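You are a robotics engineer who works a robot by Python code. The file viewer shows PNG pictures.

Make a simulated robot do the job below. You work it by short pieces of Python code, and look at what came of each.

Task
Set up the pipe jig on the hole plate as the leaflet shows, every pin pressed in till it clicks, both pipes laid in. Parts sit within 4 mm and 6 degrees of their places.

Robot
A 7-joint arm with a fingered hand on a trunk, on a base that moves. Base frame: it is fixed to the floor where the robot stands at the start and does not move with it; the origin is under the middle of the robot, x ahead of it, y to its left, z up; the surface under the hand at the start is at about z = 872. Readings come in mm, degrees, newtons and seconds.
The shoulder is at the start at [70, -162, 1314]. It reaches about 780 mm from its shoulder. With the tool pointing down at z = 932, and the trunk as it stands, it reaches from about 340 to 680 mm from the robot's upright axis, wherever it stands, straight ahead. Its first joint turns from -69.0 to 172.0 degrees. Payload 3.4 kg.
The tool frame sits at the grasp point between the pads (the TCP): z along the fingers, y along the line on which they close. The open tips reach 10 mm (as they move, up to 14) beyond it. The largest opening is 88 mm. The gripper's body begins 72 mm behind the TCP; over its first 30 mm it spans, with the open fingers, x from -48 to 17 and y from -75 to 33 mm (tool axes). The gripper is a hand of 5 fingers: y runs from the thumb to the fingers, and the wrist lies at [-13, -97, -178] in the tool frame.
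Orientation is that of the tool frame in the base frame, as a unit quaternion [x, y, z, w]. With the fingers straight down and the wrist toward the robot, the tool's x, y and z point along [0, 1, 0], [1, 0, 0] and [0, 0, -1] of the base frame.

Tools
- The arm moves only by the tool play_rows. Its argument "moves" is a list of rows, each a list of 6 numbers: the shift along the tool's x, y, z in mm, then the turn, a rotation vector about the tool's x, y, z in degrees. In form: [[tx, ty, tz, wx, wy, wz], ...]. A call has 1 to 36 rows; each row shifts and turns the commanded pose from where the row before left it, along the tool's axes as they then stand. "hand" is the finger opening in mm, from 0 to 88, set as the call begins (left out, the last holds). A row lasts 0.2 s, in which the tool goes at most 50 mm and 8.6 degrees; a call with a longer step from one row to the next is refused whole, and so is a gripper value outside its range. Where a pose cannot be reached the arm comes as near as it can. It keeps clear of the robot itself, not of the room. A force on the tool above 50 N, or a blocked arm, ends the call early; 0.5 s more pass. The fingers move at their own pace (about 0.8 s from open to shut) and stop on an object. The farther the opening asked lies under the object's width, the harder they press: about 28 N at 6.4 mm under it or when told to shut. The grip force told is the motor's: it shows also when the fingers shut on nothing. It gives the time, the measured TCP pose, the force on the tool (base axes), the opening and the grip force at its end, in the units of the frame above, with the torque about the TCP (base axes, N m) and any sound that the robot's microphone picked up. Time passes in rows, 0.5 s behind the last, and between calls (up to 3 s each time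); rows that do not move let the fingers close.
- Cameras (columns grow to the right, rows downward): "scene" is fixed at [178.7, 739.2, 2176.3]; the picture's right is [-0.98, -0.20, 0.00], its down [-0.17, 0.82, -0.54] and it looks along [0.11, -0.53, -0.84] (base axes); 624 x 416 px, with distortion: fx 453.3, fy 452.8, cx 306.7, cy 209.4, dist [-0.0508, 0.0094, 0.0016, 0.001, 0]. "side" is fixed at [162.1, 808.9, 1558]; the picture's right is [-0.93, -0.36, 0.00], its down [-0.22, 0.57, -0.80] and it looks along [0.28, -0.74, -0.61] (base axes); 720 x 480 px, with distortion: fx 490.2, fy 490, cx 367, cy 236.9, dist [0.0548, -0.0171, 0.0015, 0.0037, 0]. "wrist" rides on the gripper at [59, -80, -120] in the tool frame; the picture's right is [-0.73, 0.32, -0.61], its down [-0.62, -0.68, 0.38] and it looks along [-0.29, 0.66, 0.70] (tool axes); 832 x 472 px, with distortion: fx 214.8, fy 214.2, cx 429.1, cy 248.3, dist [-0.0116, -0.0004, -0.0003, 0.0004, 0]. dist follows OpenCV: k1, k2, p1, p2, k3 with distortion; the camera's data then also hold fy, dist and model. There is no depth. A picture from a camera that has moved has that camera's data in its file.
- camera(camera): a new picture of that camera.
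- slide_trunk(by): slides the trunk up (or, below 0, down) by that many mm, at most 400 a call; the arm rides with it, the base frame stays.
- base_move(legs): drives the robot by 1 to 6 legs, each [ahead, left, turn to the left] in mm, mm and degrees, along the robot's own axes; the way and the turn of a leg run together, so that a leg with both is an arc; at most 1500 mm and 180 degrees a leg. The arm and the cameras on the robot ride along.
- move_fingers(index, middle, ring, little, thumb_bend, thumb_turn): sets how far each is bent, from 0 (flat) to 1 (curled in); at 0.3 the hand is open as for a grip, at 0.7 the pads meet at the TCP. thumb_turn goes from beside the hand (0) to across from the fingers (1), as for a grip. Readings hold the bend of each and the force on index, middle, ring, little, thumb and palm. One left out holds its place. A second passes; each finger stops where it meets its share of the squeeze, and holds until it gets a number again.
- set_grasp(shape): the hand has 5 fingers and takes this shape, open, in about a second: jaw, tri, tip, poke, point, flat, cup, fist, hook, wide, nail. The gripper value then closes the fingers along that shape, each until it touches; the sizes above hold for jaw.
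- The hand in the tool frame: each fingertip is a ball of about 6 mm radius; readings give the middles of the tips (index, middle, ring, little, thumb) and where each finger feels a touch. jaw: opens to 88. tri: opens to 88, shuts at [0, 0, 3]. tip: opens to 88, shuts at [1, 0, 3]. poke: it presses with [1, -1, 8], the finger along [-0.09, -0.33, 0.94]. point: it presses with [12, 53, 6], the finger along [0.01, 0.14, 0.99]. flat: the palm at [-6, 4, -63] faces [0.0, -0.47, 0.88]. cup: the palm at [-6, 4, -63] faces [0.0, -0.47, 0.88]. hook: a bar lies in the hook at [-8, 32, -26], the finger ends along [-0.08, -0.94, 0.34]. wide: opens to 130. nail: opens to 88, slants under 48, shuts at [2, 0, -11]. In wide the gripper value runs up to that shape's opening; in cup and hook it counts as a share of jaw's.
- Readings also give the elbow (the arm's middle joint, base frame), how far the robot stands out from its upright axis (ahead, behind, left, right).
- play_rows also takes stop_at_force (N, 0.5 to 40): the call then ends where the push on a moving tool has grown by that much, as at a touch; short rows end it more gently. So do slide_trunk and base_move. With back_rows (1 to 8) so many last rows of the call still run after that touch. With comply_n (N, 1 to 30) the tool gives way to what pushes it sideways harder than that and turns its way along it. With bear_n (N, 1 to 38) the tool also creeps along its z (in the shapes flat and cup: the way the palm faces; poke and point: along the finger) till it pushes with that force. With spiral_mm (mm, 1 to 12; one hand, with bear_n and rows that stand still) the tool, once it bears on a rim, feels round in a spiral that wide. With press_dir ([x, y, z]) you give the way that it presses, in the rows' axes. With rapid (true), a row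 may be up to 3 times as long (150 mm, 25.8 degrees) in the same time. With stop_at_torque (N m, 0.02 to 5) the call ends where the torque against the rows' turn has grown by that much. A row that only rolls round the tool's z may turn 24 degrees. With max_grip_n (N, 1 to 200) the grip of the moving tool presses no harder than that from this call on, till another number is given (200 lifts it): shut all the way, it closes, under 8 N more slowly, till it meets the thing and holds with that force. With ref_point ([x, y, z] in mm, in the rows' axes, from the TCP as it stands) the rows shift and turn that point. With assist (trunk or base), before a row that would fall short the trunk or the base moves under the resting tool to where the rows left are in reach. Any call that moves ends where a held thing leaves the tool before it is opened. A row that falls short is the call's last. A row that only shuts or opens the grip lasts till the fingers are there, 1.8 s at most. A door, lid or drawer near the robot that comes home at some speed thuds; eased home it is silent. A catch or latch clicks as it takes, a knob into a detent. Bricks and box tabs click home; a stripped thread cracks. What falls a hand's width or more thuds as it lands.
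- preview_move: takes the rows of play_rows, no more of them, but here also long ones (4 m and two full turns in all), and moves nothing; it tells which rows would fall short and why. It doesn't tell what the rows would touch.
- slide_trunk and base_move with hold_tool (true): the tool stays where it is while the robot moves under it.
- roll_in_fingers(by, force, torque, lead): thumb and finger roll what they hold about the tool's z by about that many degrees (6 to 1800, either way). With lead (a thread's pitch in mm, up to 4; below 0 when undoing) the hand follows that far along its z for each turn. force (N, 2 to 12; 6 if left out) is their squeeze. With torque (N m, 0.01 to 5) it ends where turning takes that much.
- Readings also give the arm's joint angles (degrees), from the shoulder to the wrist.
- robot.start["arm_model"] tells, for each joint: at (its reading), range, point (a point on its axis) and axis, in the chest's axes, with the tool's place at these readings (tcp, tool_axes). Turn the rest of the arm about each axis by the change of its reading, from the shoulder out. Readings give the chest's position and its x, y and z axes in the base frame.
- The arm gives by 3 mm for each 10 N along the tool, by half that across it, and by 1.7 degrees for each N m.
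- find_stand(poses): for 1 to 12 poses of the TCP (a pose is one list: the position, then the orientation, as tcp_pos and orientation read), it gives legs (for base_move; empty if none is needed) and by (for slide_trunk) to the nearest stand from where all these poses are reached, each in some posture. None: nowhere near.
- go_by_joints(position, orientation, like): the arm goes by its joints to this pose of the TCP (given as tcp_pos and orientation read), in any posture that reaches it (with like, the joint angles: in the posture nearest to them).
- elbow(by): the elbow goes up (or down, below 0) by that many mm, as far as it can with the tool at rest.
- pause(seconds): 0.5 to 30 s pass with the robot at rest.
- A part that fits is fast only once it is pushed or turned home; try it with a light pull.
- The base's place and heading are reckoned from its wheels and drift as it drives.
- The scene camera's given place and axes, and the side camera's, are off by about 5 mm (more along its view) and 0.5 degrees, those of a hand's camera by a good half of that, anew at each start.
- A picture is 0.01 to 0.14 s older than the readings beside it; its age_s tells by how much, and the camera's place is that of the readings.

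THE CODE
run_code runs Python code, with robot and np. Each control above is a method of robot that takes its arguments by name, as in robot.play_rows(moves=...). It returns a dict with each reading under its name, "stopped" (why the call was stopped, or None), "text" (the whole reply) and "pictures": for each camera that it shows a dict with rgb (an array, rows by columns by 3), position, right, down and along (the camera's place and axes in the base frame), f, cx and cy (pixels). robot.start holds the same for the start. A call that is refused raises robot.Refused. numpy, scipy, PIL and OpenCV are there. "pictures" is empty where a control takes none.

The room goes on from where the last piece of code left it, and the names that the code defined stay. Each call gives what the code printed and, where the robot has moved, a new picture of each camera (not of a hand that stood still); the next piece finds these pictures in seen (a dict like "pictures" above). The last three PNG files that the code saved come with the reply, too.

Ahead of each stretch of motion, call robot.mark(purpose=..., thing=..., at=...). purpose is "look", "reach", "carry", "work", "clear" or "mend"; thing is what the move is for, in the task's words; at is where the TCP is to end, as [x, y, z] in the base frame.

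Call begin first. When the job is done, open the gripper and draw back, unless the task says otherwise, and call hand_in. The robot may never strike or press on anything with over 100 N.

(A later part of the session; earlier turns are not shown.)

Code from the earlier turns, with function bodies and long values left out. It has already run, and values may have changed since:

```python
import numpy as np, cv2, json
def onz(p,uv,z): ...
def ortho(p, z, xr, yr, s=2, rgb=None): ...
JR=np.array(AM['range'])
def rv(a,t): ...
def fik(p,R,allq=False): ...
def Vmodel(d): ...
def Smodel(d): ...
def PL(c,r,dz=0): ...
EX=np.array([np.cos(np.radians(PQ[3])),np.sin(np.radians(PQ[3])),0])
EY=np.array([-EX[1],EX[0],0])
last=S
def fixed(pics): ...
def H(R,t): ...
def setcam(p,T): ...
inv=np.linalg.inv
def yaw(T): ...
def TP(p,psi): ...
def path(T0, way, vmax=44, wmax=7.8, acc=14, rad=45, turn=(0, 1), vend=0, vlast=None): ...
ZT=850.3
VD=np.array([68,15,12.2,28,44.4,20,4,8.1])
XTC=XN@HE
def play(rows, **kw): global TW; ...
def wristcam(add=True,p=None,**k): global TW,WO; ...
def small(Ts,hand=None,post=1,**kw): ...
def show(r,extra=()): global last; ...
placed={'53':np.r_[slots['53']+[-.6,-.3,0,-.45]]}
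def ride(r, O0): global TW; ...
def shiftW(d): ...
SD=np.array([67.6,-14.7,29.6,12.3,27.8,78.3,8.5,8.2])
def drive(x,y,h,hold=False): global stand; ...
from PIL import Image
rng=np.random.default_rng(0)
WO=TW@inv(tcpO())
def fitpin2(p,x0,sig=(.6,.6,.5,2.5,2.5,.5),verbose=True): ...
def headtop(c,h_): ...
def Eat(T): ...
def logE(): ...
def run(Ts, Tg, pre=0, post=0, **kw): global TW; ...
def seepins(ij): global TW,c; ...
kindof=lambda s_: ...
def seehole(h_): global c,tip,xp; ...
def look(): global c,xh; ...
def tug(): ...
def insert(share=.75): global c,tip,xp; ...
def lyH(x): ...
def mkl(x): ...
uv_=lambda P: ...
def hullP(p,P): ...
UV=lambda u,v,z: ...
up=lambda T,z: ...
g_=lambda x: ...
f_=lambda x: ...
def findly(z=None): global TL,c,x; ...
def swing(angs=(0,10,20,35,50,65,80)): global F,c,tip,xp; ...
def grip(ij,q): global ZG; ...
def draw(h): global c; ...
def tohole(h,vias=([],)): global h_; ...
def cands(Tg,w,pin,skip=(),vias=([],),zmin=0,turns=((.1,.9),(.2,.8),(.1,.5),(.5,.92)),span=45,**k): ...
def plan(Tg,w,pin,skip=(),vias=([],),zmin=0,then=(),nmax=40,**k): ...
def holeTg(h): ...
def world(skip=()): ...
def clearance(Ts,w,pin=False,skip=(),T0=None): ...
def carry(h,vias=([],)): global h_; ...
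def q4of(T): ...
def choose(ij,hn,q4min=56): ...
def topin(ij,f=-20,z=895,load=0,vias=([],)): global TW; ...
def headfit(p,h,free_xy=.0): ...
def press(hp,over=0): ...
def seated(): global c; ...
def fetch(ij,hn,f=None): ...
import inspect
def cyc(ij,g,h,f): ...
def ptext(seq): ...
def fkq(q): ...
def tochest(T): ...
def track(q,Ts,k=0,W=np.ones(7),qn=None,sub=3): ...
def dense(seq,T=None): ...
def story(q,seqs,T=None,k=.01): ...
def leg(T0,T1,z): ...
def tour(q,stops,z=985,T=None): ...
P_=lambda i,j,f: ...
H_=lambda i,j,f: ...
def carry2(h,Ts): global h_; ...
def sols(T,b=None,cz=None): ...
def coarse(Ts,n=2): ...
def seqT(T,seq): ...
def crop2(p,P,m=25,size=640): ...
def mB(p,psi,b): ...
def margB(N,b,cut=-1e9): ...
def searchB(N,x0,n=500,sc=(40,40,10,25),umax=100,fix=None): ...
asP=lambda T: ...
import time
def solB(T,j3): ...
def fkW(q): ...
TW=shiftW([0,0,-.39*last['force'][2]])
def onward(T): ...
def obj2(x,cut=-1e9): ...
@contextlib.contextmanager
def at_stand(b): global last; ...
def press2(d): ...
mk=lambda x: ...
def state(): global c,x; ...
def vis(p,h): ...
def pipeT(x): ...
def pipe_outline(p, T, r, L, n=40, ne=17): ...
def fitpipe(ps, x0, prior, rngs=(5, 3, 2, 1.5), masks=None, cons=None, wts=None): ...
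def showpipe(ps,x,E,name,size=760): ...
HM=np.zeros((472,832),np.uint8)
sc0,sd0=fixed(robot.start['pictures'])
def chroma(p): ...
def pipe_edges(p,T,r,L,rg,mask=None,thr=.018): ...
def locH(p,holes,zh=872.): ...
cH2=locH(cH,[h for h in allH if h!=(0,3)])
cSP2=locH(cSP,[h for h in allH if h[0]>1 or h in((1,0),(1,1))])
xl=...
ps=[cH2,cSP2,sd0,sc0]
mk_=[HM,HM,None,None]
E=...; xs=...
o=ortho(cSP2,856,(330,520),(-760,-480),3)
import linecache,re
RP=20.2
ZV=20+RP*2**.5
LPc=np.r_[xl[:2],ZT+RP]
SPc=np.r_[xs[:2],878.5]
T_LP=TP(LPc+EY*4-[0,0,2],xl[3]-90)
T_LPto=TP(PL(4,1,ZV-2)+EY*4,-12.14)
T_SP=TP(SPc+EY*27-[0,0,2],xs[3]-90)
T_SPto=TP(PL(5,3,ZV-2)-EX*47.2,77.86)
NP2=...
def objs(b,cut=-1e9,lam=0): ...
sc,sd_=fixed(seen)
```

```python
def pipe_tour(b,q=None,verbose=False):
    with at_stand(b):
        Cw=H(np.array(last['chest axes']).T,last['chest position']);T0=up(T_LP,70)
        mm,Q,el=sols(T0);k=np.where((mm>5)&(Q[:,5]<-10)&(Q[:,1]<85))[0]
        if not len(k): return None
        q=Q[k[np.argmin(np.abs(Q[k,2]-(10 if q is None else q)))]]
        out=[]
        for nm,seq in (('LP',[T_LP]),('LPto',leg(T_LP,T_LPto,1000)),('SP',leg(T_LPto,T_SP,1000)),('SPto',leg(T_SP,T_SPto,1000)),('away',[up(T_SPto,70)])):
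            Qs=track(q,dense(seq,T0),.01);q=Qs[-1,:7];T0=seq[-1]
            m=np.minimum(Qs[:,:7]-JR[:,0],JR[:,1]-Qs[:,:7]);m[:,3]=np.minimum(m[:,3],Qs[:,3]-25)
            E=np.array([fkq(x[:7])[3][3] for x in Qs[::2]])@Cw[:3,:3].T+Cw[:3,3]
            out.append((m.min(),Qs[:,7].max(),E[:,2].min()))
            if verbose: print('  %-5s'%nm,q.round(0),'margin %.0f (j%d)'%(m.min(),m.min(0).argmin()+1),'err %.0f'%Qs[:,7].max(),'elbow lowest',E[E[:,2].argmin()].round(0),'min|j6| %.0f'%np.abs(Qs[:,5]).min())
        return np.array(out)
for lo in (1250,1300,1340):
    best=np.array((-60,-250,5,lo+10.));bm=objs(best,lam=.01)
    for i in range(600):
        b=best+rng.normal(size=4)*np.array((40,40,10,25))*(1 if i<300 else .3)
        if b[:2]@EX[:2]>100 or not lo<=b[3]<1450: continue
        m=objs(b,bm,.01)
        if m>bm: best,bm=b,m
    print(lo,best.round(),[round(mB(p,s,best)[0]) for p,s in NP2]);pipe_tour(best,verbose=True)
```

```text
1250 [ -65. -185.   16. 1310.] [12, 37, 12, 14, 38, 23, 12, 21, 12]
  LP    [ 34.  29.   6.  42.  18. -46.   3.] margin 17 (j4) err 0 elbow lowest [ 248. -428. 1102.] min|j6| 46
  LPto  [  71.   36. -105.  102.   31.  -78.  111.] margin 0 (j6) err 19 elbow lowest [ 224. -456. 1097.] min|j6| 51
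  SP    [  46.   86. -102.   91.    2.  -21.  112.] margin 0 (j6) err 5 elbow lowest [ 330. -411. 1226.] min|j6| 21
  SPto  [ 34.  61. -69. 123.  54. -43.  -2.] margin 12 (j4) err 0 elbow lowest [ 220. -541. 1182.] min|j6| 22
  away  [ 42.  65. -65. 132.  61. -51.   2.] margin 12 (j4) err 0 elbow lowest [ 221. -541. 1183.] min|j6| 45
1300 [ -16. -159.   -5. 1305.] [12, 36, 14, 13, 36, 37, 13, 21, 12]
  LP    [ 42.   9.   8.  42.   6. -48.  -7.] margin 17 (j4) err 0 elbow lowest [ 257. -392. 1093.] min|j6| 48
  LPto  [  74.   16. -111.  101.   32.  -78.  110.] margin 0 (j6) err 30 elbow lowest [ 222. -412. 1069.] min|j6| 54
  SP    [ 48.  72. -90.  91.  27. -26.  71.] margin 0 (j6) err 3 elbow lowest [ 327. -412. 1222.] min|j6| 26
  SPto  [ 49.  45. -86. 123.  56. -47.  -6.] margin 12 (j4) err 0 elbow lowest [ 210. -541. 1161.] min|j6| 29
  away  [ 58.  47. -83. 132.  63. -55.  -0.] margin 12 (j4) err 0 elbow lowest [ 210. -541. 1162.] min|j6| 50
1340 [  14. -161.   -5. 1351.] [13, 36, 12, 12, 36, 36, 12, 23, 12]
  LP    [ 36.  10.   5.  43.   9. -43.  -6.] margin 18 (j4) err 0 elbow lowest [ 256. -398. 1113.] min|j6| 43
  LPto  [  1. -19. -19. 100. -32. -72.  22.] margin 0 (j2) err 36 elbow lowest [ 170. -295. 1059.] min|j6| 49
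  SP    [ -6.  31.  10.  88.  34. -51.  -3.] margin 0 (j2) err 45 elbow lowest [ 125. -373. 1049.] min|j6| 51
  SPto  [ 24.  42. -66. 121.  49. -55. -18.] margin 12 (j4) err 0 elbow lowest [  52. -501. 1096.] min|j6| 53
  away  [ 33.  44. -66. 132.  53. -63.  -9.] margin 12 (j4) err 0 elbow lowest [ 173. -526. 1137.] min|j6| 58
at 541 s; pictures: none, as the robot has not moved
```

```python
def lean(T,deg,zc=-2.):
    # lean the hand about the pipe's axis; positive: the fingers point forward
    return T@H(np.eye(3),[0,0,zc])@H(rv([1,0,0],np.radians(-deg)),[0,0,0])@H(np.eye(3),[0,0,-zc])
print(lean(T_LP,20)[:3,2],lean(T_LP,20)[:3,3]-T_LP[:3,3])
def solsT(T,b):
    Rb=rv([0,0,1],np.radians(b[2]));o=fik(Rb.T@(T[:3,3]-[b[0],b[1],b[3]]),Rb.T@T[:3,:3],True)
    if len(o)==2: return None
    m,Q,el=o;mm=np.minimum(Q-JR[:,0],JR[:,1]-Q);mm[:,3]=np.minimum(mm[:,3],Q[:,3]-25);mm=np.minimum(mm.min(1),-Q[:,5]-8)
    mm=np.where((Q[:,1]<80)&(el[:,2]+b[3]>1060),mm,-99);return mm,Q,el
def mT(T,b):
    o=solsT(T,b);return -99 if o is None else o[0].max()
for cz in (1290,1320,1350):
    b=(58.3,-11.3,1.2,cz);print(cz)
    for nm,T,zs in (('LP',T_LP,(0,125)),('LPto',T_LPto,(0,68)),('SP',T_SP,(0,115)),('SPto',T_SPto,(0,68))):
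        print('  ',nm,[(a,[int(mT(up(lean(T,a),z),b)) for z in zs]) for a in(-10,0,10,20,30)])
```

```text
[ 0.33 -0.07 -0.94] [ 0.67 -0.14  0.12]
1290
   LP [(-10, [10, 35]), (0, [25, 36]), (10, [32, 34]), (20, [26, 35]), (30, [24, 25])]
   LPto [(-10, [14, 10]), (0, [6, 4]), (10, [-1, -1]), (20, [1, -9]), (30, [3, -5])]
   SP [(-10, [34, 21]), (0, [33, 23]), (10, [36, 27]), (20, [28, 32]), (30, [20, 33])]
   SPto [(-10, [5, -99]), (0, [9, 1]), (10, [15, 5]), (20, [21, 11]), (30, [25, 17])]
1320
   LP [(-10, [-99, 31]), (0, [15, 34]), (10, [23, 35]), (20, [26, 34]), (30, [24, 31])]
   LPto [(-10, [16, 13]), (0, [9, 7]), (10, [3, -3]), (20, [12, 0]), (30, [16, 6])]
   SP [(-10, [35, 26]), (0, [35, 27]), (10, [34, 30]), (20, [33, 33]), (30, [32, 33])]
   SPto [(-10, [10, 0]), (0, [14, 4]), (10, [20, 9]), (20, [27, 15]), (30, [29, 22])]
1350
   LP [(-10, [-99, 27]), (0, [-2, 35]), (10, [11, 36]), (20, [13, 34]), (30, [9, 35])]
   LPto [(-10, [16, 12]), (0, [10, 6]), (10, [14, 0]), (20, [24, 10]), (30, [27, 13])]
   SP [(-10, [27, 30]), (0, [31, 32]), (10, [32, 34]), (20, [30, 34]), (30, [23, 34])]
   SPto [(-10, [15, 4]), (0, [19, 8]), (10, [25, 14]), (20, [32, 20]), (30, [31, 24])]
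at 541 s; pictures: none, as the robot has not moved
```

```python
def tour2(steps,q):
    T0=TW
    for nm,cz,seq,dz in steps:
        with at_stand((58.3,-11.3,1.2,cz)):
            Cw=H(np.array(last['chest axes']).T,last['chest position']);T0=up(T0,dz)
            Qs=track(q,dense(seq(T0),T0),.01);q=Qs[-1,:7];T0=seq(T0)[-1]
            m=np.minimum(Qs[:,:7]-JR[:,0],JR[:,1]-Qs[:,:7]);m[:,3]=np.minimum(m[:,3],Qs[:,3]-25)
            E=np.array([fkq(x[:7])[3][3] for x in Qs[::2]])@Cw[:3,:3].T+Cw[:3,3]
            print('  %-7s'%nm,q.round(0),'margin %.0f (j%d)'%(m.min(),m.min(0).argmin()+1),'err %.0f'%Qs[:,7].max(),'elbow lowest',E[E[:,2].argmin()].round(0),'min|j6| %.0f'%np.abs(Qs[:,5]).min())
for c1,c2,a1,a2,a3,a4 in ((1320,1390,5,0,5,10),(1320,1390,5,15,5,10),(1320,1400,5,10,10,10),(1340,1340,8,25,10,20)):
    print(c1,c2,a1,a2,a3,a4);A,B,C,D=lean(T_LP,a1),lean(T_LPto,a2),lean(T_SP,a3),lean(T_SPto,a4)
    tour2([('over',1440,lambda T:[up(T,85),up(A,1440-c1+45)],0),('LP',c1,lambda T:[A],c1-1440),('LPto',c2,lambda T:leg(T,B,1000),c2-c1),('SP',c2,lambda T:leg(T,C,1000),0),('SPto',c2,lambda T:leg(T,D,1000),0),('away',c2,lambda T:[up(T,70)],0)],last['joint angles'])
```

```text
1320 1390 5 0 5 10
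  over    [ 25.  50. -20.  58.  53. -38.   1.] margin 15 (j4) err 0 elbow lowest [  18. -243. 1162.] min|j6| 38
  LP      [ 28.  45. -22.  45.  59. -31. -10.] margin 20 (j4) err 0 elbow lowest [ 255. -387. 1138.] min|j6| 31
  LPto    [  3.  38. -39. 113.  -2. -70.  64.] margin 0 (j6) err 7 elbow lowest [ 177. -350. 1143.] min|j6| 34
  SP      [  49.   64. -139.   46.  -92.  -32.  172.] margin 0 (j6) err 29 elbow lowest [ 177. -350. 1143.] min|j6| 7
  SPto    [-66. 128.   2. 119. -97. -34. 140.] margin 0 (j1) err 187 elbow lowest [ 235. -446. 1296.] min|j6| 5
  away    [ -66.  122.   -2.  125. -105.  -24.  149.] margin 0 (j1) err 150 elbow lowest [ 299. -427. 1432.] min|j6| 24
1320 1390 5 15 5 10
  over    [ 25.  50. -20.  58.  53. -38.   1.] margin 15 (j4) err 0 elbow lowest [  18. -243. 1162.] min|j6| 38
  LP      [ 28.  45. -22.  45.  59. -31. -10.] margin 20 (j4) err 0 elbow lowest [ 255. -387. 1138.] min|j6| 31
  LPto    [-11.  27. -27. 112. -25. -56.  61.] margin 11 (j6) err 0 elbow lowest [ 108. -307. 1114.] min|j6| 34
  SP      [ -2.  60. -31.  43. -23.  18.  95.] margin 0 (j1) err 511 elbow lowest [ 107. -305. 1113.] min|j6| 6
  SPto    [-17.  65. -33. 110. -78.  32.  97.] margin 0 (j1) err 318 elbow lowest [ 147. -443. 1247.] min|j6| 6
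  away    [-16.  80. -34. 124. -75.  25. 105.] margin 20 (j4) err 0 elbow lowest [ 127. -454. 1269.] min|j6| 25
1320 1400 5 10 10 10
  over    [ 25.  50. -20.  58.  53. -38.   1.] margin 15 (j4) err 0 elbow lowest [  18. -243. 1162.] min|j6| 38
  LP      [ 28.  45. -22.  45.  59. -31. -10.] margin 20 (j4) err 0 elbow lowest [ 255. -387. 1138.] min|j6| 31
  LPto    [ -8.  30. -30. 111. -18. -60.  61.] margin 8 (j6) err 0 elbow lowest [ 126. -317. 1128.] min|j6| 33
  SP      [  2.  59. -42.  38.  12.  22.  66.] margin 8 (j6) err 0 elbow lowest [ 125. -316. 1128.] min|j6| 1
  SPto    [ -8.  68. -45. 108. -71.  27.  92.] margin 0 (j1) err 52 elbow lowest [ 150. -437. 1247.] min|j6| 6
  away    [ -5.  80. -48. 122. -72.  22. 102.] margin 22 (j4) err 0 elbow lowest [ 144. -456. 1284.] min|j6| 22
1340 1340 8 25 10 20
  over    [ 23.  49. -22.  55.  55. -31.  -1.] margin 15 (j4) err 0 elbow lowest [  18. -243. 1162.] min|j6| 31
  LP      [ 28.  43. -24.  40.  67. -24. -18.] margin 15 (j4) err 0 elbow lowest [ 256. -381. 1151.] min|j6| 24
  LPto    [-16.  27. -25. 120. -36. -55.  63.] margin 10 (j4) err 0 elbow lowest [  84. -300. 1064.] min|j6| 26
  SP      [-21.  52.  14.  61. 101. -25. -51.] margin 0 (j1) err 8 elbow lowest [  87. -304. 1065.] min|j6| 15
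  SPto    [-34.  52.  -0. 113. 106. -53. -89.] margin 13 (j1) err 0 elbow lowest [  88. -427. 1175.] min|j6| 22
  away    [-44.  61.  12. 125. 110. -49. -80.] margin 19 (j4) err 0 elbow lowest [  57. -426. 1185.] min|j6| 49
at 541 s; pictures: none, as the robot has not moved
```

```python
def tour3(b,c1,c2,a,verbose=True):
    A,B,C,D=lean(T_LP,a[0]),lean(T_LPto,a[1]),lean(T_SP,a[2]),lean(T_SPto,a[3])
    # the pose to take now, so that the drive and the trunk bring the hand over the pipe
    M=H(rv([0,0,1],np.radians(1.2)),[58.3,-11.3,1440])@inv(H(rv([0,0,1],np.radians(b[2])),[b[0],b[1],c1]))
    Tpre=M@up(A,55);q=last['joint angles'];out=[]
    for nm,bb,seq,T0 in (('over',(58.3,-11.3,1.2,1440),[up(TW,85),Tpre],TW),('LP',(*b,c1),[A],up(A,55)),('LPto',(*b,c2),leg(up(A,c2-c1),B,1000),up(A,c2-c1)),('SP',(*b,c2),leg(B,C,1000),B),('SPto',(*b,c2),leg(C,D,1000),C),('away',(*b,c2),[up(D,70)],D)):
        with at_stand(bb):
            Cw=H(np.array(last['chest axes']).T,last['chest position'])
            Qs=track(q,dense(seq,T0),.01);q=Qs[-1,:7]
            m=np.minimum(Qs[:,:7]-JR[:,0],JR[:,1]-Qs[:,:7]);m[:,3]=np.minimum(m[:,3],Qs[:,3]-25)
            E=np.array([fkq(x[:7])[3][3] for x in Qs[::3]])@Cw[:3,:3].T+Cw[:3,3]
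            out.append((m.min(),Qs[:,7].max(),E[:,2].min(),np.abs(Qs[:,5]).min()))
            if verbose: print('  %-7s'%nm,q.round(0),'margin %.0f (j%d)'%(m.min(),m.min(0).argmin()+1),'err %.0f'%Qs[:,7].max(),'elbow lowest',E[E[:,2].argmin()].round(0),'min|j6| %.0f'%np.abs(Qs[:,5]).min())
    return np.array(out),Tpre
t=time.time()
for b,c1,c2,a in (((50,-150,0),1370,1370,(5,15,5,10)),((50,-150,0),1350,1410,(5,10,5,10)),((20,-130,0),1350,1400,(5,10,0,10)),((60,-190,0),1380,1430,(5,5,0,10)),((30,-170,0),1380,1380,(5,20,0,15))):
    print(b,c1,c2,a);o,Tpre=tour3(b,c1,c2,a);print('  pre',Tpre[:3,3].round(),round(time.time()-t))
```

```text
(50, -150, 0) 1370 1370 (5, 15, 5, 10)
  over    [ 19.  33. -16.  74.  21. -47.  22.] margin 15 (j4) err 0 elbow lowest [  18. -243. 1162.] min|j6| 47
  LP      [ 21.  30. -20.  59.  21. -35.  21.] margin 34 (j4) err 0 elbow lowest [ 235. -466. 1129.] min|j6| 35
  LPto    [ -4.   7. -39. 107. -39. -68.  57.] margin 0 (j6) err 4 elbow lowest [ 126. -327. 1061.] min|j6| 39
  SP      [-24.  53.  -5.  89.  26. -22.  35.] margin 2 (j6) err 0 elbow lowest [ 124. -324. 1061.] min|j6| 22
  SPto    [ 11.  53. -64. 122.  51. -32. -26.] margin 9 (j4) err 0 elbow lowest [ 171. -547. 1178.] min|j6| 20
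  away    [ 15.  58. -61. 135.  50. -40. -15.] margin 9 (j4) err 0 elbow lowest [ 174. -548. 1180.] min|j6| 35
  pre [ 619. -331.  994.] 1
(50, -150, 0) 1350 1410 (5, 10, 5, 10)
  over    [ 19.  35. -16.  78.  22. -50.  23.] margin 15 (j4) err 0 elbow lowest [  18. -243. 1162.] min|j6| 48
  LP      [ 20.  32. -20.  65.  21. -39.  23.] margin 34 (j6) err 0 elbow lowest [ 232. -474. 1113.] min|j6| 39
  LPto    [  0.   9. -42.  99. -33. -68.  62.] margin 0 (j6) err 0 elbow lowest [ 145. -341. 1103.] min|j6| 44
  SP      [-17.  52. -16.  78.  17. -15.  45.] margin 2 (j6) err 0 elbow lowest [ 143. -338. 1102.] min|j6| 15
  SPto    [ 21.  52. -81. 113.  48. -21. -21.] margin 16 (j4) err 0 elbow lowest [ 199. -543. 1222.] min|j6| 16
  away    [ 22.  58. -75. 128.  45. -31. -12.] margin 16 (j4) err 0 elbow lowest [ 199. -543. 1223.] min|j6| 24
  pre [ 619. -331. 1014.] 2
(20, -130, 0) 1350 1400 (5, 10, 0, 10)
  over    [ 27.  34. -19.  66.  27. -46.  18.] margin 15 (j4) err 0 elbow lowest [  18. -243. 1162.] min|j6| 46
  LP      [ 29.  30. -22.  51.  28. -34.  14.] margin 26 (j4) err 0 elbow lowest [ 236. -450. 1128.] min|j6| 34
  LPto    [  5.  12. -41.  99. -27. -68.  61.] margin 0 (j6) err 2 elbow lowest [ 148. -340. 1100.] min|j6| 38
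  SP      [ -3.  58. -29.  72.  40. -17.  31.] margin 0 (j6) err 0 elbow lowest [ 141. -336. 1098.] min|j6| 17
  SPto    [ 23.  54. -76. 111.  65. -23. -36.] margin 19 (j4) err 0 elbow lowest [ 174. -530. 1223.] min|j6| 15
  away    [ 25.  60. -72. 125.  60. -31. -24.] margin 19 (j4) err 0 elbow lowest [ 175. -530. 1224.] min|j6| 25
  pre [ 650. -350. 1014.] 2
(60, -190, 0) 1380 1430 (5, 5, 0, 10)
  over    [ 16.  28. -15.  79.  14. -50.  26.] margin 15 (j4) err 0 elbow lowest [  18. -243. 1162.] min|j6| 48
  LP      [ 18.  26. -18.  65.  12. -38.  27.] margin 35 (j6) err 0 elbow lowest [ 234. -485. 1122.] min|j6| 38
  LPto    [  1.   2. -42.  92. -34. -68.  61.] margin 0 (j6) err 1 elbow lowest [ 159. -342. 1121.] min|j6| 42
  SP      [-16.  48. -18.  81.  17. -23.  42.] margin 1 (j6) err 0 elbow lowest [ 150. -353. 1121.] min|j6| 23
  SPto    [ 18.  44. -79. 109.  38. -23. -14.] margin 19 (j4) err 0 elbow lowest [ 206. -552. 1209.] min|j6| 23
  away    [ 19.  49. -75. 125.  35. -35.  -7.] margin 19 (j4) err 0 elbow lowest [ 207. -553. 1209.] min|j6| 27
  pre [ 609. -291.  984.] 3
(30, -170, 0) 1380 1380 (5, 20, 0, 15)
  over    [ 23.  29. -18.  68.  18. -45.  22.] margin 15 (j4) err 0 elbow lowest [  18. -243. 1162.] min|j6| 45
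  LP      [ 26.  25. -21.  51.  19. -32.  20.] margin 26 (j4) err 0 elbow lowest [ 237. -465. 1137.] min|j6| 32
  LPto    [  1.   6. -44.  99. -46. -66.  66.] margin 3 (j6) err 0 elbow lowest [ 127. -342. 1072.] min|j6| 37
  SP      [-14.  54. -15.  87.  28. -28.  37.] margin 6 (j6) err 0 elbow lowest [ 123. -338. 1071.] min|j6| 28
  SPto    [ 20.  51. -74. 115.  57. -22. -29.] margin 15 (j4) err 0 elbow lowest [ 179. -558. 1187.] min|j6| 21
  away    [ 22.  56. -69. 129.  52. -32. -17.] margin 15 (j4) err 0 elbow lowest [ 181. -559. 1188.] min|j6| 25
  pre [ 639. -310.  984.] 4
at 541 s; pictures: none, as the robot has not moved
```

```python
def sc3(x):
    o,_=tour3((x[0],x[1],0),x[2],x[3],(5,x[4],x[5],x[6]),False);o=o[1:]
    return min(o[:,0].min(),o[:,3].min()-8,(o[:,2].min()-1045)/2)-o[:,1].max()*.2
best=np.array([30,-130,1380,1400,25,0,15.]);bm=sc3(best);t=time.time();n=0
lo=np.array([-40,-220,1300,1320,0,-10,0]);hi=np.array([75,-11,1420,1440,32,12,25])
while time.time()-t<100:
    x_=np.clip(best+rng.normal(size=7)*np.array([20,25,12,15,5,5,5])*(1 if n<60 else .5),lo,hi);m=sc3(x_);n+=1
    if m>bm: best,bm=x_,m
print(n,best.round(),bm);o,Tpre=tour3((best[0],best[1],0),best[2],best[3],(5,*best[4:]))
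```

```text
123 [   1. -165. 1345. 1405.   30.   -3.    5.] 19.483420985555263
  over    [ 30.  30. -20.  65.  21. -49.  21.] margin 15 (j4) err 0 elbow lowest [  18. -243. 1162.] min|j6| 48
  LP      [ 32.  26. -23.  50.  22. -36.  19.] margin 25 (j4) err 0 elbow lowest [ 234. -463. 1120.] min|j6| 36
  LPto    [ -1.   0. -37.  85. -65. -51.  78.] margin 21 (j6) err 0 elbow lowest [  87. -312. 1095.] min|j6| 42
  SP      [ -1.  52. -25.  74.  37. -28.  28.] margin 19 (j6) err 0 elbow lowest [  76. -324. 1095.] min|j6| 28
  SPto    [ 23.  45. -73. 109.  53. -34. -24.] margin 21 (j4) err 0 elbow lowest [ 173. -530. 1197.] min|j6| 31
  away    [ 28.  50. -70. 123.  52. -43. -14.] margin 21 (j4) err 0 elbow lowest [ 176. -531. 1199.] min|j6| 37
at 541 s; pictures: none, as the robot has not moved
```

```python
bP=(1,-165,0);C1,C2=1348,1402;A_=(5,26,0,5)
o,Tpre=tour3(bP,C1,C2,A_)
TW=shiftW([0,0,-.39*last['force'][2]])
Ts=path(TW,[np.r_[TW[:2,3],1005],Tpre],rad=35,turn=(.25,.95),acc=12);cl=clearance(Ts,38,False,((4,3),))[:,0];print(len(Ts),cl.round(0),Tpre[:3,3])
assert cl.min()>2.5
robot.mark(purpose='clear',thing='pin',at=(TW[:3,3]+[0,0,60]).round().tolist())
robot.mark(purpose='reach',thing='long pipe',at=T_LP[:3,3].round().tolist())
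r=run(Ts,Tpre,pre=1,hand=38)
c=wristcam();cPre=c;print(TW[:3,3])
```

```text
over    [ 30.  29. -20.  64.  21. -48.  20.] margin 15 (j4) err 0 elbow lowest [  18. -243. 1162.] min|j6| 48
  LP      [ 32.  26. -23.  49.  22. -35.  18.] margin 24 (j4) err 0 elbow lowest [ 234. -462. 1123.] min|j6| 35
  LPto    [  1.   2. -39.  87. -57. -54.  73.] margin 17 (j6) err 0 elbow lowest [  98. -322. 1093.] min|j6| 40
  SP      [ -3.  52. -23.  76.  32. -25.  32.] margin 18 (j6) err 0 elbow lowest [  87. -330. 1093.] min|j6| 25
  SPto    [ 24.  45. -73. 110.  53. -35. -24.] margin 21 (j4) err 0 elbow lowest [ 174. -531. 1196.] min|j6| 28
  away    [ 28.  50. -70. 123.  52. -44. -14.] margin 21 (j4) err 0 elbow lowest [ 177. -532. 1198.] min|j6| 38
14 [ 8.  8. 13. 16. 16. 16. 16. 16. 16. 16. 16. 16. 16. 16.] [ 668.01 -314.48 1015.51]
stopped None; time 545.5; tcp_pos [670.7, -319.2, 1016.8]; force [0.4, -0.2, 0.2]; torque [0.01, 0.01, -0.04]; grip_width 37.3; finger_force 0.1; finger forces [0.1, 0.0, 0.0, 0.0, 0.1, 0.1]; joint angles [28.9, 19.1, -0.6, 63.4, 13.2, -51.5, 5.4]; cz 1440.9
locate: only 0 holes
[ 668.01 -314.48 1015.51]
at 546 s; pictures: scene, wrist, side
```

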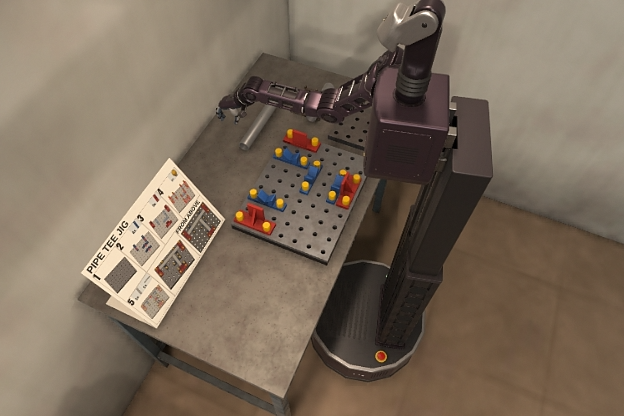

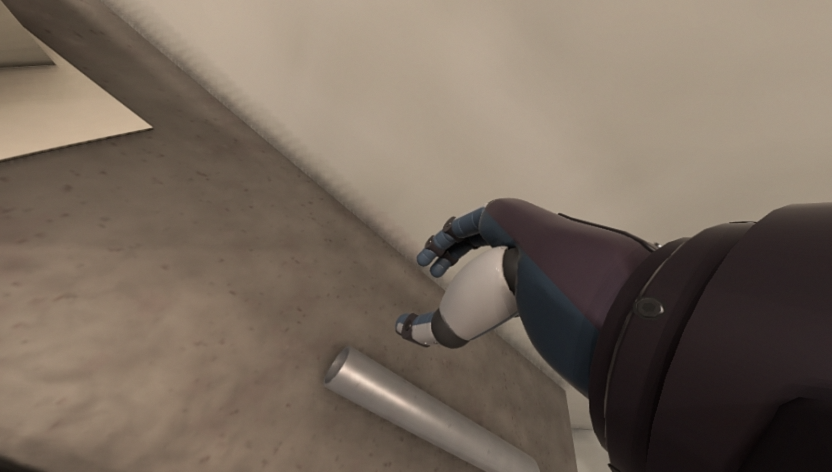

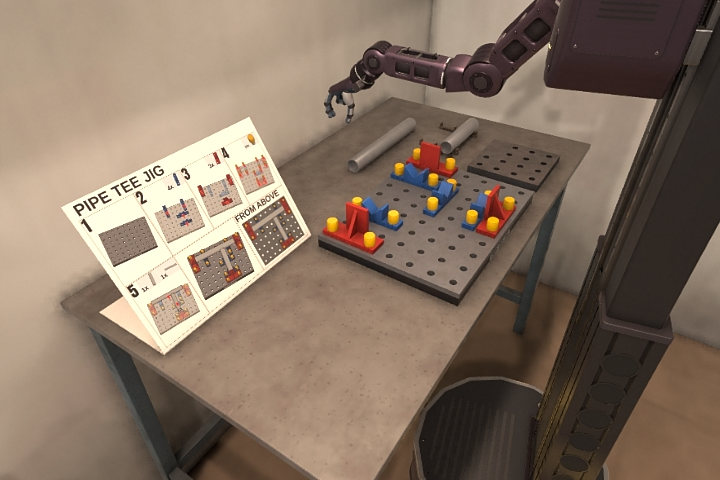

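```python
r=robot.set_grasp(shape='jaw');show(r,('fingertips',))
r=drive(*bP);print(TW[:3,3],r['stopped'])
assert not r['stopped']
r=robot.slide_trunk(by=float(C1-r['chest position'][2]));ride(r,None);print(TW[:3,3],yaw(TW),r['elbow'])
```

```text
stopped None; time 546.4; tcp_pos [670.3, -319.4, 1016.9]; force [0.8, 0.5, 0.6]; torque [-0.02, 0.02, -0.04]; grip_width 87.0; finger_force 0.0; finger forces [0.0, 0.0, 0.0, 0.1, 0.0, 0.0]; joint angles [28.8, 19.1, -0.6, 63.6, 13.3, -51.6, 5.3]; fingertips [[4.7, 47.5, 3.1], [-9.5, 48.7, 4.1], [-24.0, 44.4, 2.0], [-35.3, 38.6, -12.1], [0.0, -50.4, 0.9]]; cz 1440.9
stopped None; time 548.6; tcp_pos [606.5, -490.1, 1015.7]; force [0.3, 1.3, 0.5]; torque [0.02, 0.0, -0.03]; grip_width 87.0; finger_force 0.1; finger forces [0.0, 0.0, 0.0, 0.1, 0.1, 0.0]; joint angles [28.8, 19.1, -0.6, 63.6, 13.2, -51.5, 5.4]; robot x, y, heading [2.0, -165.1, -0.5]; cz 1441.5
[ 604.99 -485.65 1014.99] None
stopped None; time 550.3; tcp_pos [605.9, -489.4, 924.6]; force [-0.2, 0.2, 0.4]; torque [-0.01, 0.01, 0.0]; grip_width 87.0; finger_force 0.0; finger forces [0.1, 0.1, 0.0, 0.1, 0.0, 0.0]; joint angles [28.8, 19.1, -0.7, 63.1, 13.3, -51.1, 5.3]; robot x, y, heading [1.9, -165.1, -0.5]; cz 1349.0
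[ 604.4  -484.91  923.89] -12.15508898415313 [235.5, -433.8, 1106.4]
at 550 s; pictures: scene, wrist, side
```

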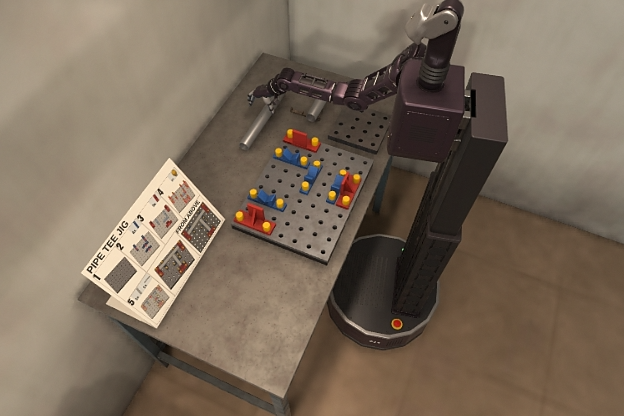

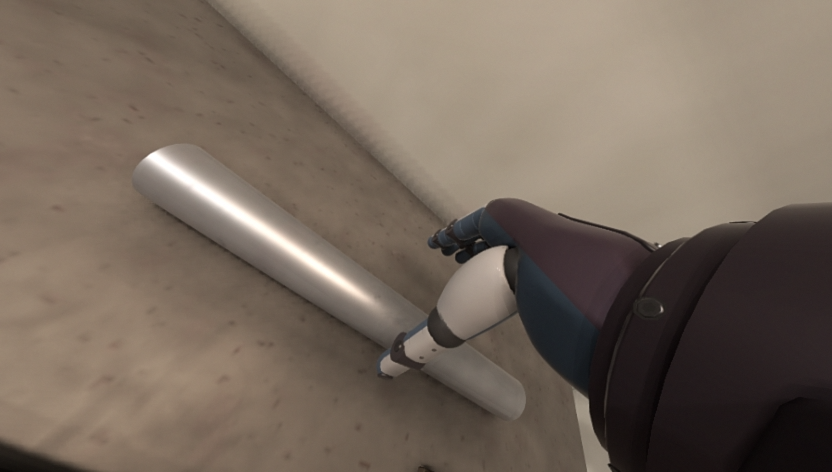

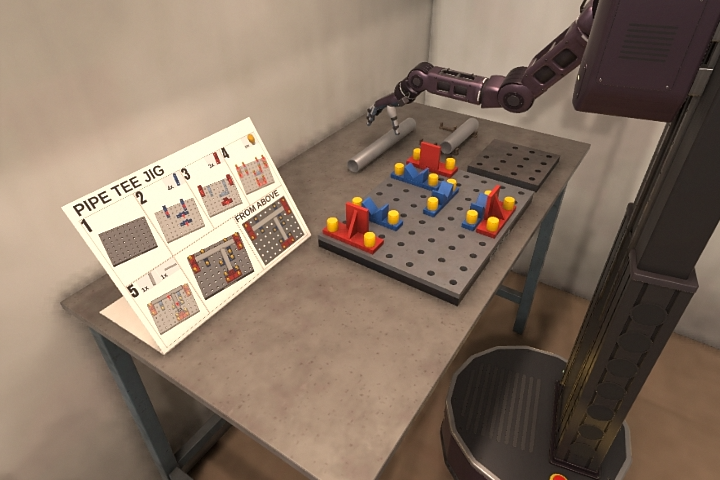

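```python
HJ=np.zeros((472,832),np.uint8);cv2.fillPoly(HJ,[np.array([(370,372),(392,335),(425,310),(448,270),(420,245),(445,215),(490,192),(560,205),(665,232),(780,198),(832,198),(832,472),(600,472),(583,395),(520,330),(450,355),(395,385)])],1)
c=setcam(robot.camera(camera='wrist')['pictures']['wrist'],TW@XTC)
x0=np.r_[LPc,xl[3],0,20.4,335]
x1,E=fitpipe([c],x0,np.array([.01,.01,.01,.01,5,3,.01]),masks=[HJ],rngs=(10,7,5,3,2,2))
x2,E=fitpipe([c],x1,np.array([.01,.01,.01,.01,5,.01,.01]),masks=[HJ],cons=lambda x:np.array([(x[2]-x[5]-ZT)*2]),rngs=(3,2,2))
x3,E=fitpipe([c],np.r_[x1[:6],335],np.array([.01,.01,.01,.01,5,.01,5]),masks=[HJ],rngs=(4,3,2,2))
showpipe([c],x3,E,'a.png',size=900)
for x_ in (x1,x2,x3): print('pipe in tool',(inv(TW)@np.r_[x_[:3],1])[:3],'vs known',x_[:3]-LPc)
```

```text
pipe [ 598.5  -485.27  877.06   77.91   -0.02   20.4   326.8 ] sd [0.45 0.58 1.07 0.04 0.07 0.13 2.27] n [98] mad 0.08
pipe [ 600.88 -487.88  871.43   77.9    -0.03   21.13  338.4 ] sd [0.1  0.27 0.18 0.04 0.07 0.04 0.51] n [98] mad 0.09
pipe [ 600.19 -487.12  873.07   77.9    -0.03   20.92  335.  ] sd [0.12 0.2  0.15 0.04 0.07 0.05 0.08] n [98] mad 0.09
pipe in tool [-1.53 -9.81 46.14] vs known [-4.72 -0.51  6.56]
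pipe in tool [-3.57 -7.44 52.  ] vs known [-2.34 -3.12  0.93]
pipe in tool [-2.98 -8.13 50.3 ] vs known [-3.03 -2.36  2.57]
at 550 s; pictures: a.png
```

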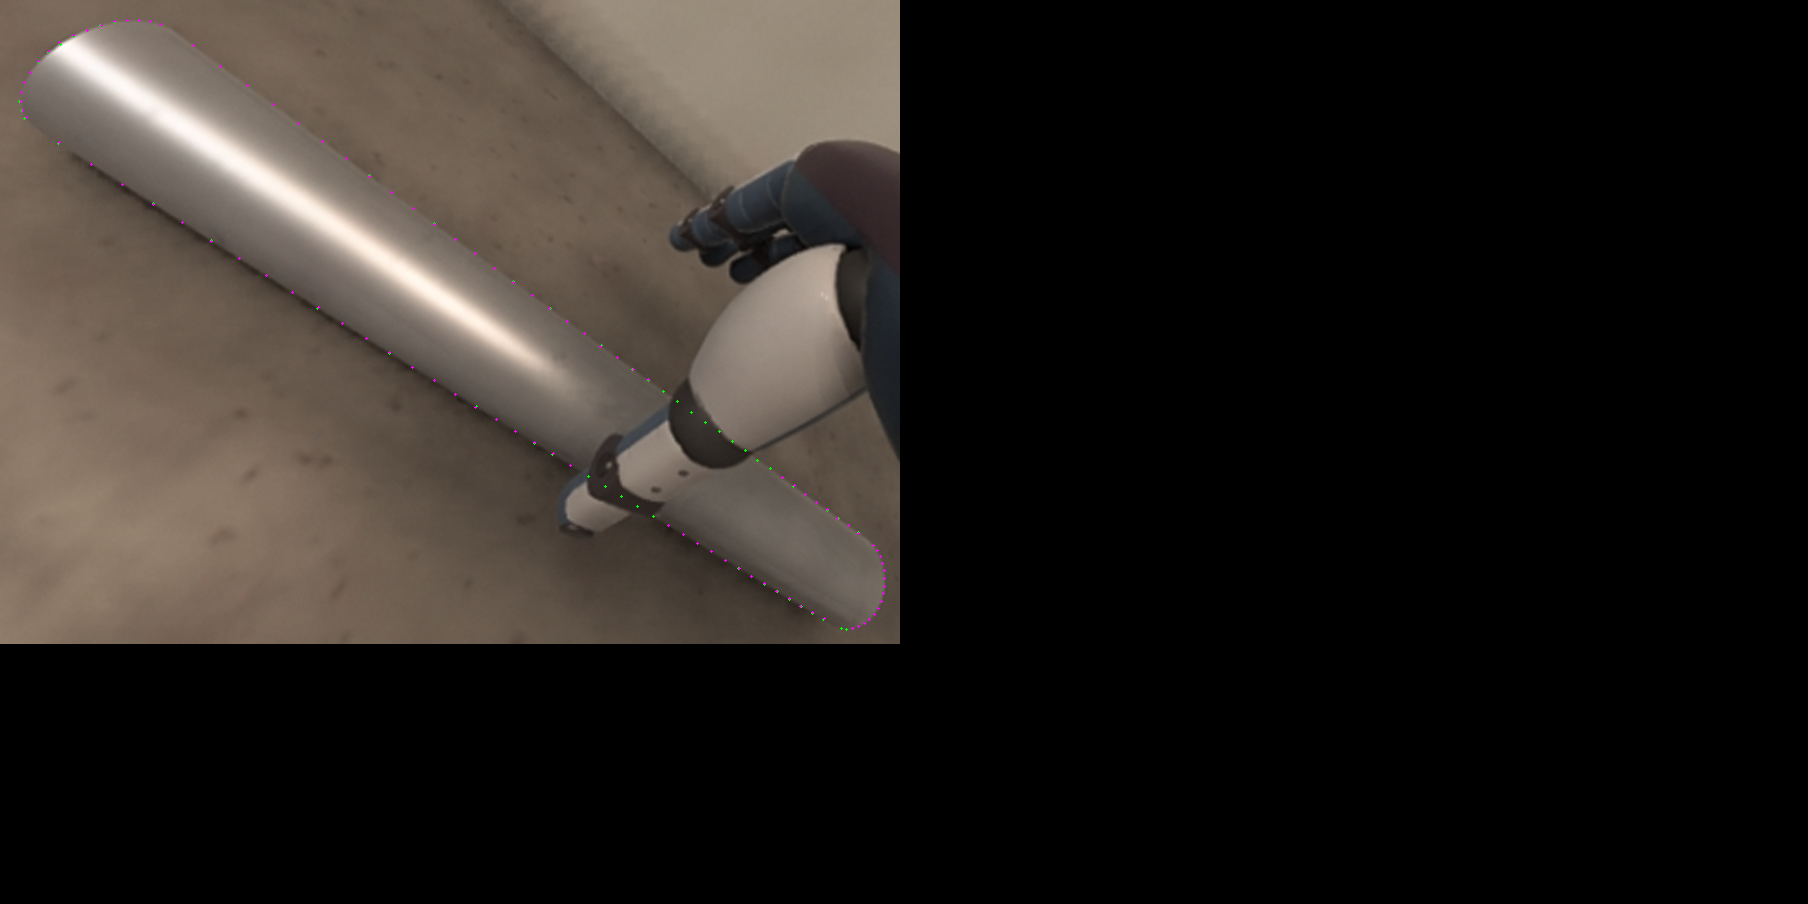

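```python
RP=21.;LL=336.;LS=195.;ZV=20+RP*2**.5;LPc[2]=ZT+RP
def setTW(T):
    global TW,WO
    WO=T@inv(TW)@WO;TW=T
setTW(shiftW([2.7,2.7,-.5]))
T_LP=lean(TP(LPc+EY*4-[0,0,2],77.9-90),5)
Ts=path(TW,[T_LP],acc=12,vmax=25);print(len(Ts),T_LP[:3,3]-TW[:3,3])
robot.mark(purpose='reach',thing='long pipe',at=T_LP[:3,3].round().tolist())
r=small(Ts,hand=60,post=0);print(r['fingertips'])
def pipe_in_tool(L,x0t,mask=HJ,rngs=(8,5,3,2,2),name='a.png'):
    # fit in the tool's own frame, with the known size
    p=setcam(robot.camera(camera='wrist')['pictures']['wrist'],H(np.diag([1.,-1,-1]),[0,0,0])@XTC)
    x0=np.r_[np.array(x0t[:3])*[1,-1,-1],x0t[3:5] if len(x0t)>3 else [0,0],RP+.1,L+.4]
    x,E=fitpipe([p],x0,np.array([.01,.01,.01,.02,.02,4,2]),masks=[mask],rngs=rngs)
    if name: showpipe([p],x,E,name,size=800)
    T=H(np.diag([1.,-1,-1]),[0,0,0])@pipeT(x);print('pipe in tool',T[:3,3],'axis',T[:3,2].round(4));return T,x
HJ2=np.zeros((472,832),np.uint8);cv2.fillPoly(HJ2,[np.array([(378,350),(395,315),(425,295),(410,262),(420,240),(445,215),(490,192),(560,205),(665,232),(780,198),(832,198),(832,472),(600,472),(583,395),(520,330),(450,355),(395,365)])],1)
Tp,xp_=pipe_in_tool(LL,[-4,0,-2],HJ2)
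```

```text
5 [ -2.87   1.32 -54.08]
stopped None; time 551.5; tcp_pos [601.5, -489.4, 868.9]; force [0.0, 0.0, 0.4]; torque [-0.03, 0.0, 0.02]; grip_width 60.4; finger_force 0.1; finger forces [0.1, 0.0, 0.1, 0.1, 0.0, 0.0]; joint angles [30.3, 17.4, -1.5, 49.0, 13.9, -38.6, 2.8]; cz 1348.9
[[5.2, 36.0, 3.0], [-9.1, 36.3, 4.1], [-23.0, 36.9, 0.2], [-35.9, 38.0, -10.5], [0.1, -35.9, 3.3]]
pipe [ -3.81  -0.51   3.17   0.03   0.06  21.12 336.39] sd [0.55 0.17 0.2  0.08 0.14 0.08 0.2 ] n [73] mad 0.09
pipe in tool [-3.81  0.51 -3.17] axis [ 1. -0. -0.]
at 552 s; pictures: scene, wrist, side, a.png
```

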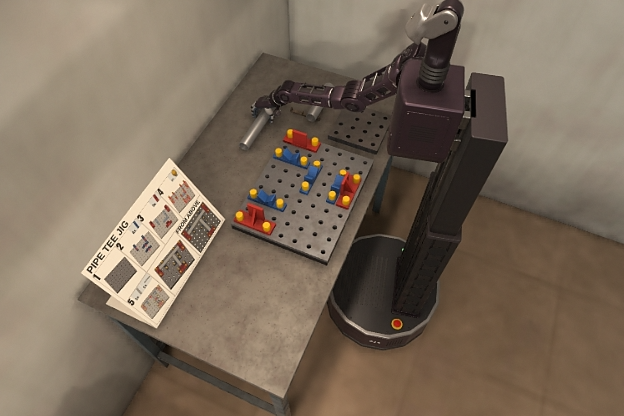

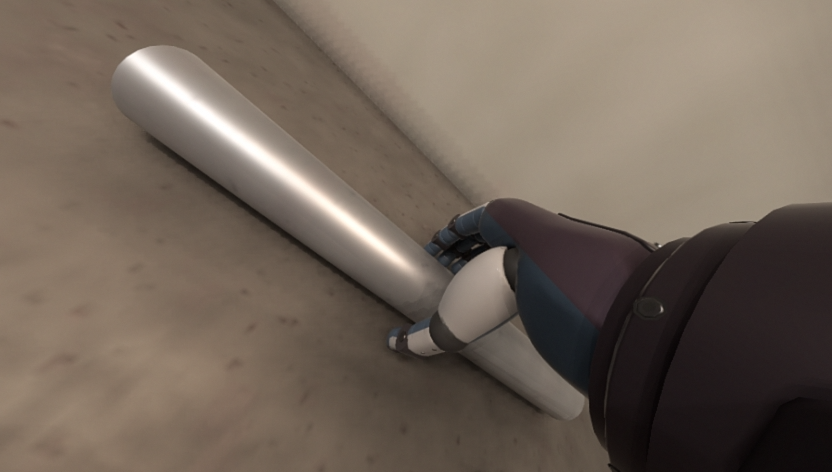

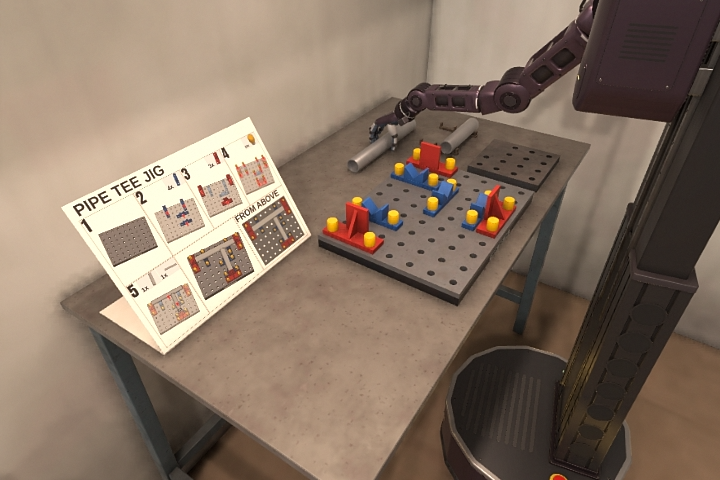

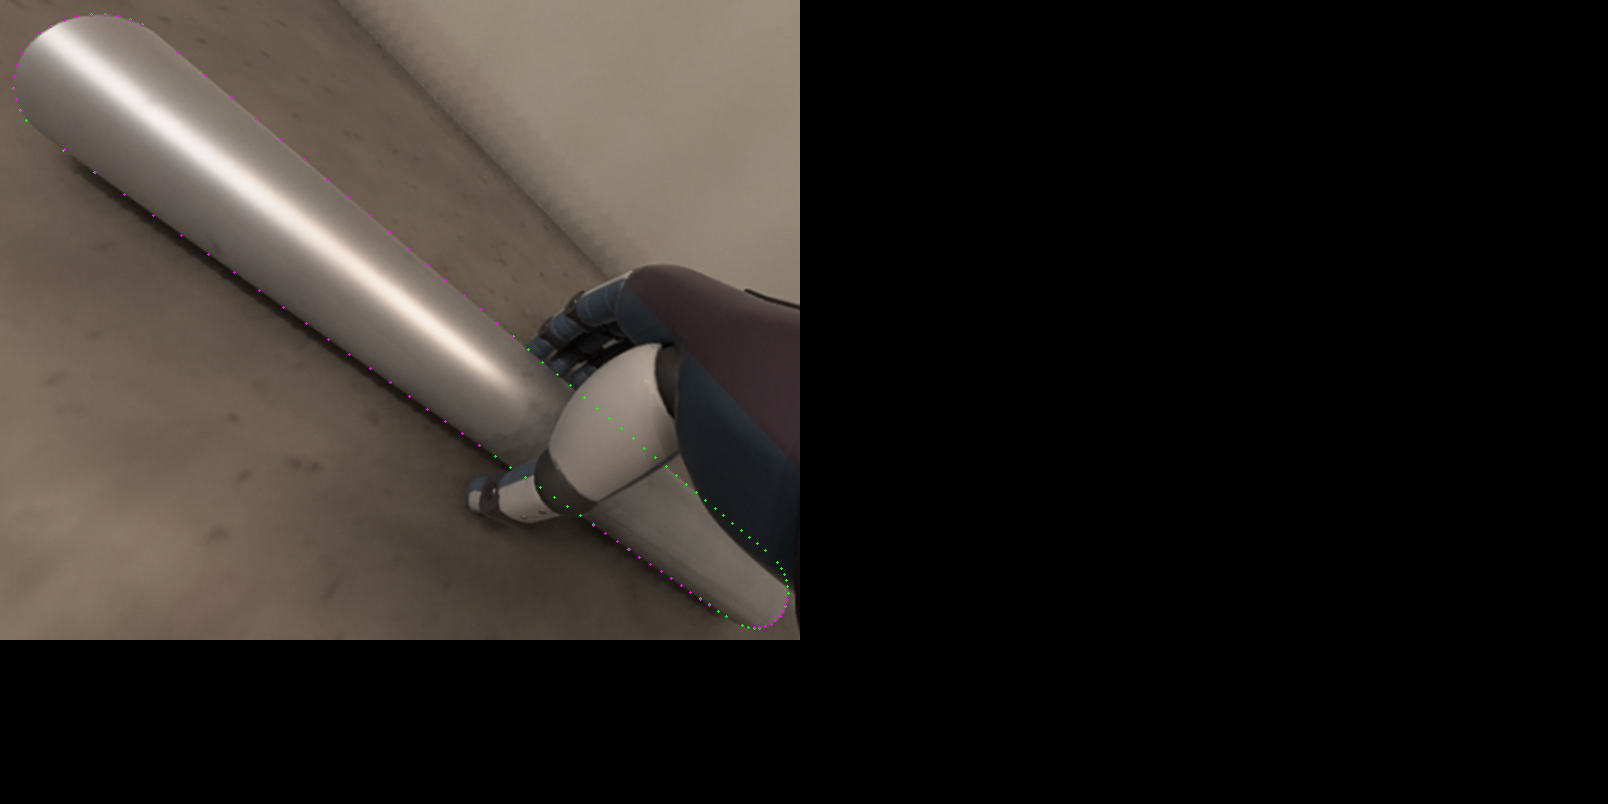

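```python
r=play([[0]*6]*4,hand=33,max_grip_n=24);print(r['fingertips'])
HJ3=np.zeros((472,832),np.uint8);cv2.fillPoly(HJ3,[np.array([(388,335),(400,305),(425,290),(412,262),(420,240),(445,215),(490,192),(560,205),(665,232),(780,198),(832,198),(832,472),(600,472),(583,395),(520,330),(450,350),(400,350)])],1)
Tp,xp_=pipe_in_tool(LL,[-4,0,-3],HJ3)
```

```text
stopped None; time 553.4; tcp_pos [603.5, -489.0, 869.5]; force [2.0, -0.8, -0.1]; torque [0.0, -0.03, 0.02]; grip_width 35.0; finger_force 4.6; finger forces [2.4, 2.1, 0.9, 0.2, 3.8, 0.1]; joint angles [30.3, 17.4, -1.5, 49.0, 13.9, -38.5, 2.8]; cz 1349.3
  * mean force [0.97, 0.01, -0.1]
  * touch [[4.2, 18.4, 3.4], [-8.7, 18.8, 2.9], [-22.6, 18.9, 0.1], None, [0.5, -21.7, 1.7]]
[[5.1, 23.1, 4.3], [-9.2, 22.9, 4.0], [-22.7, 23.1, -0.1], [-35.5, 22.4, -10.5], [0.5, -26.6, 3.1]]
pipe [ -4.05   0.47   2.96  -0.03   0.1   21.11 336.4 ] sd [0.51 0.16 0.19 0.08 0.13 0.07 0.2 ] n [76] mad 0.07
pipe in tool [-4.05 -0.47 -2.96] axis [ 1.  0. -0.]
at 553 s; pictures: scene, wrist, side, a.png
```

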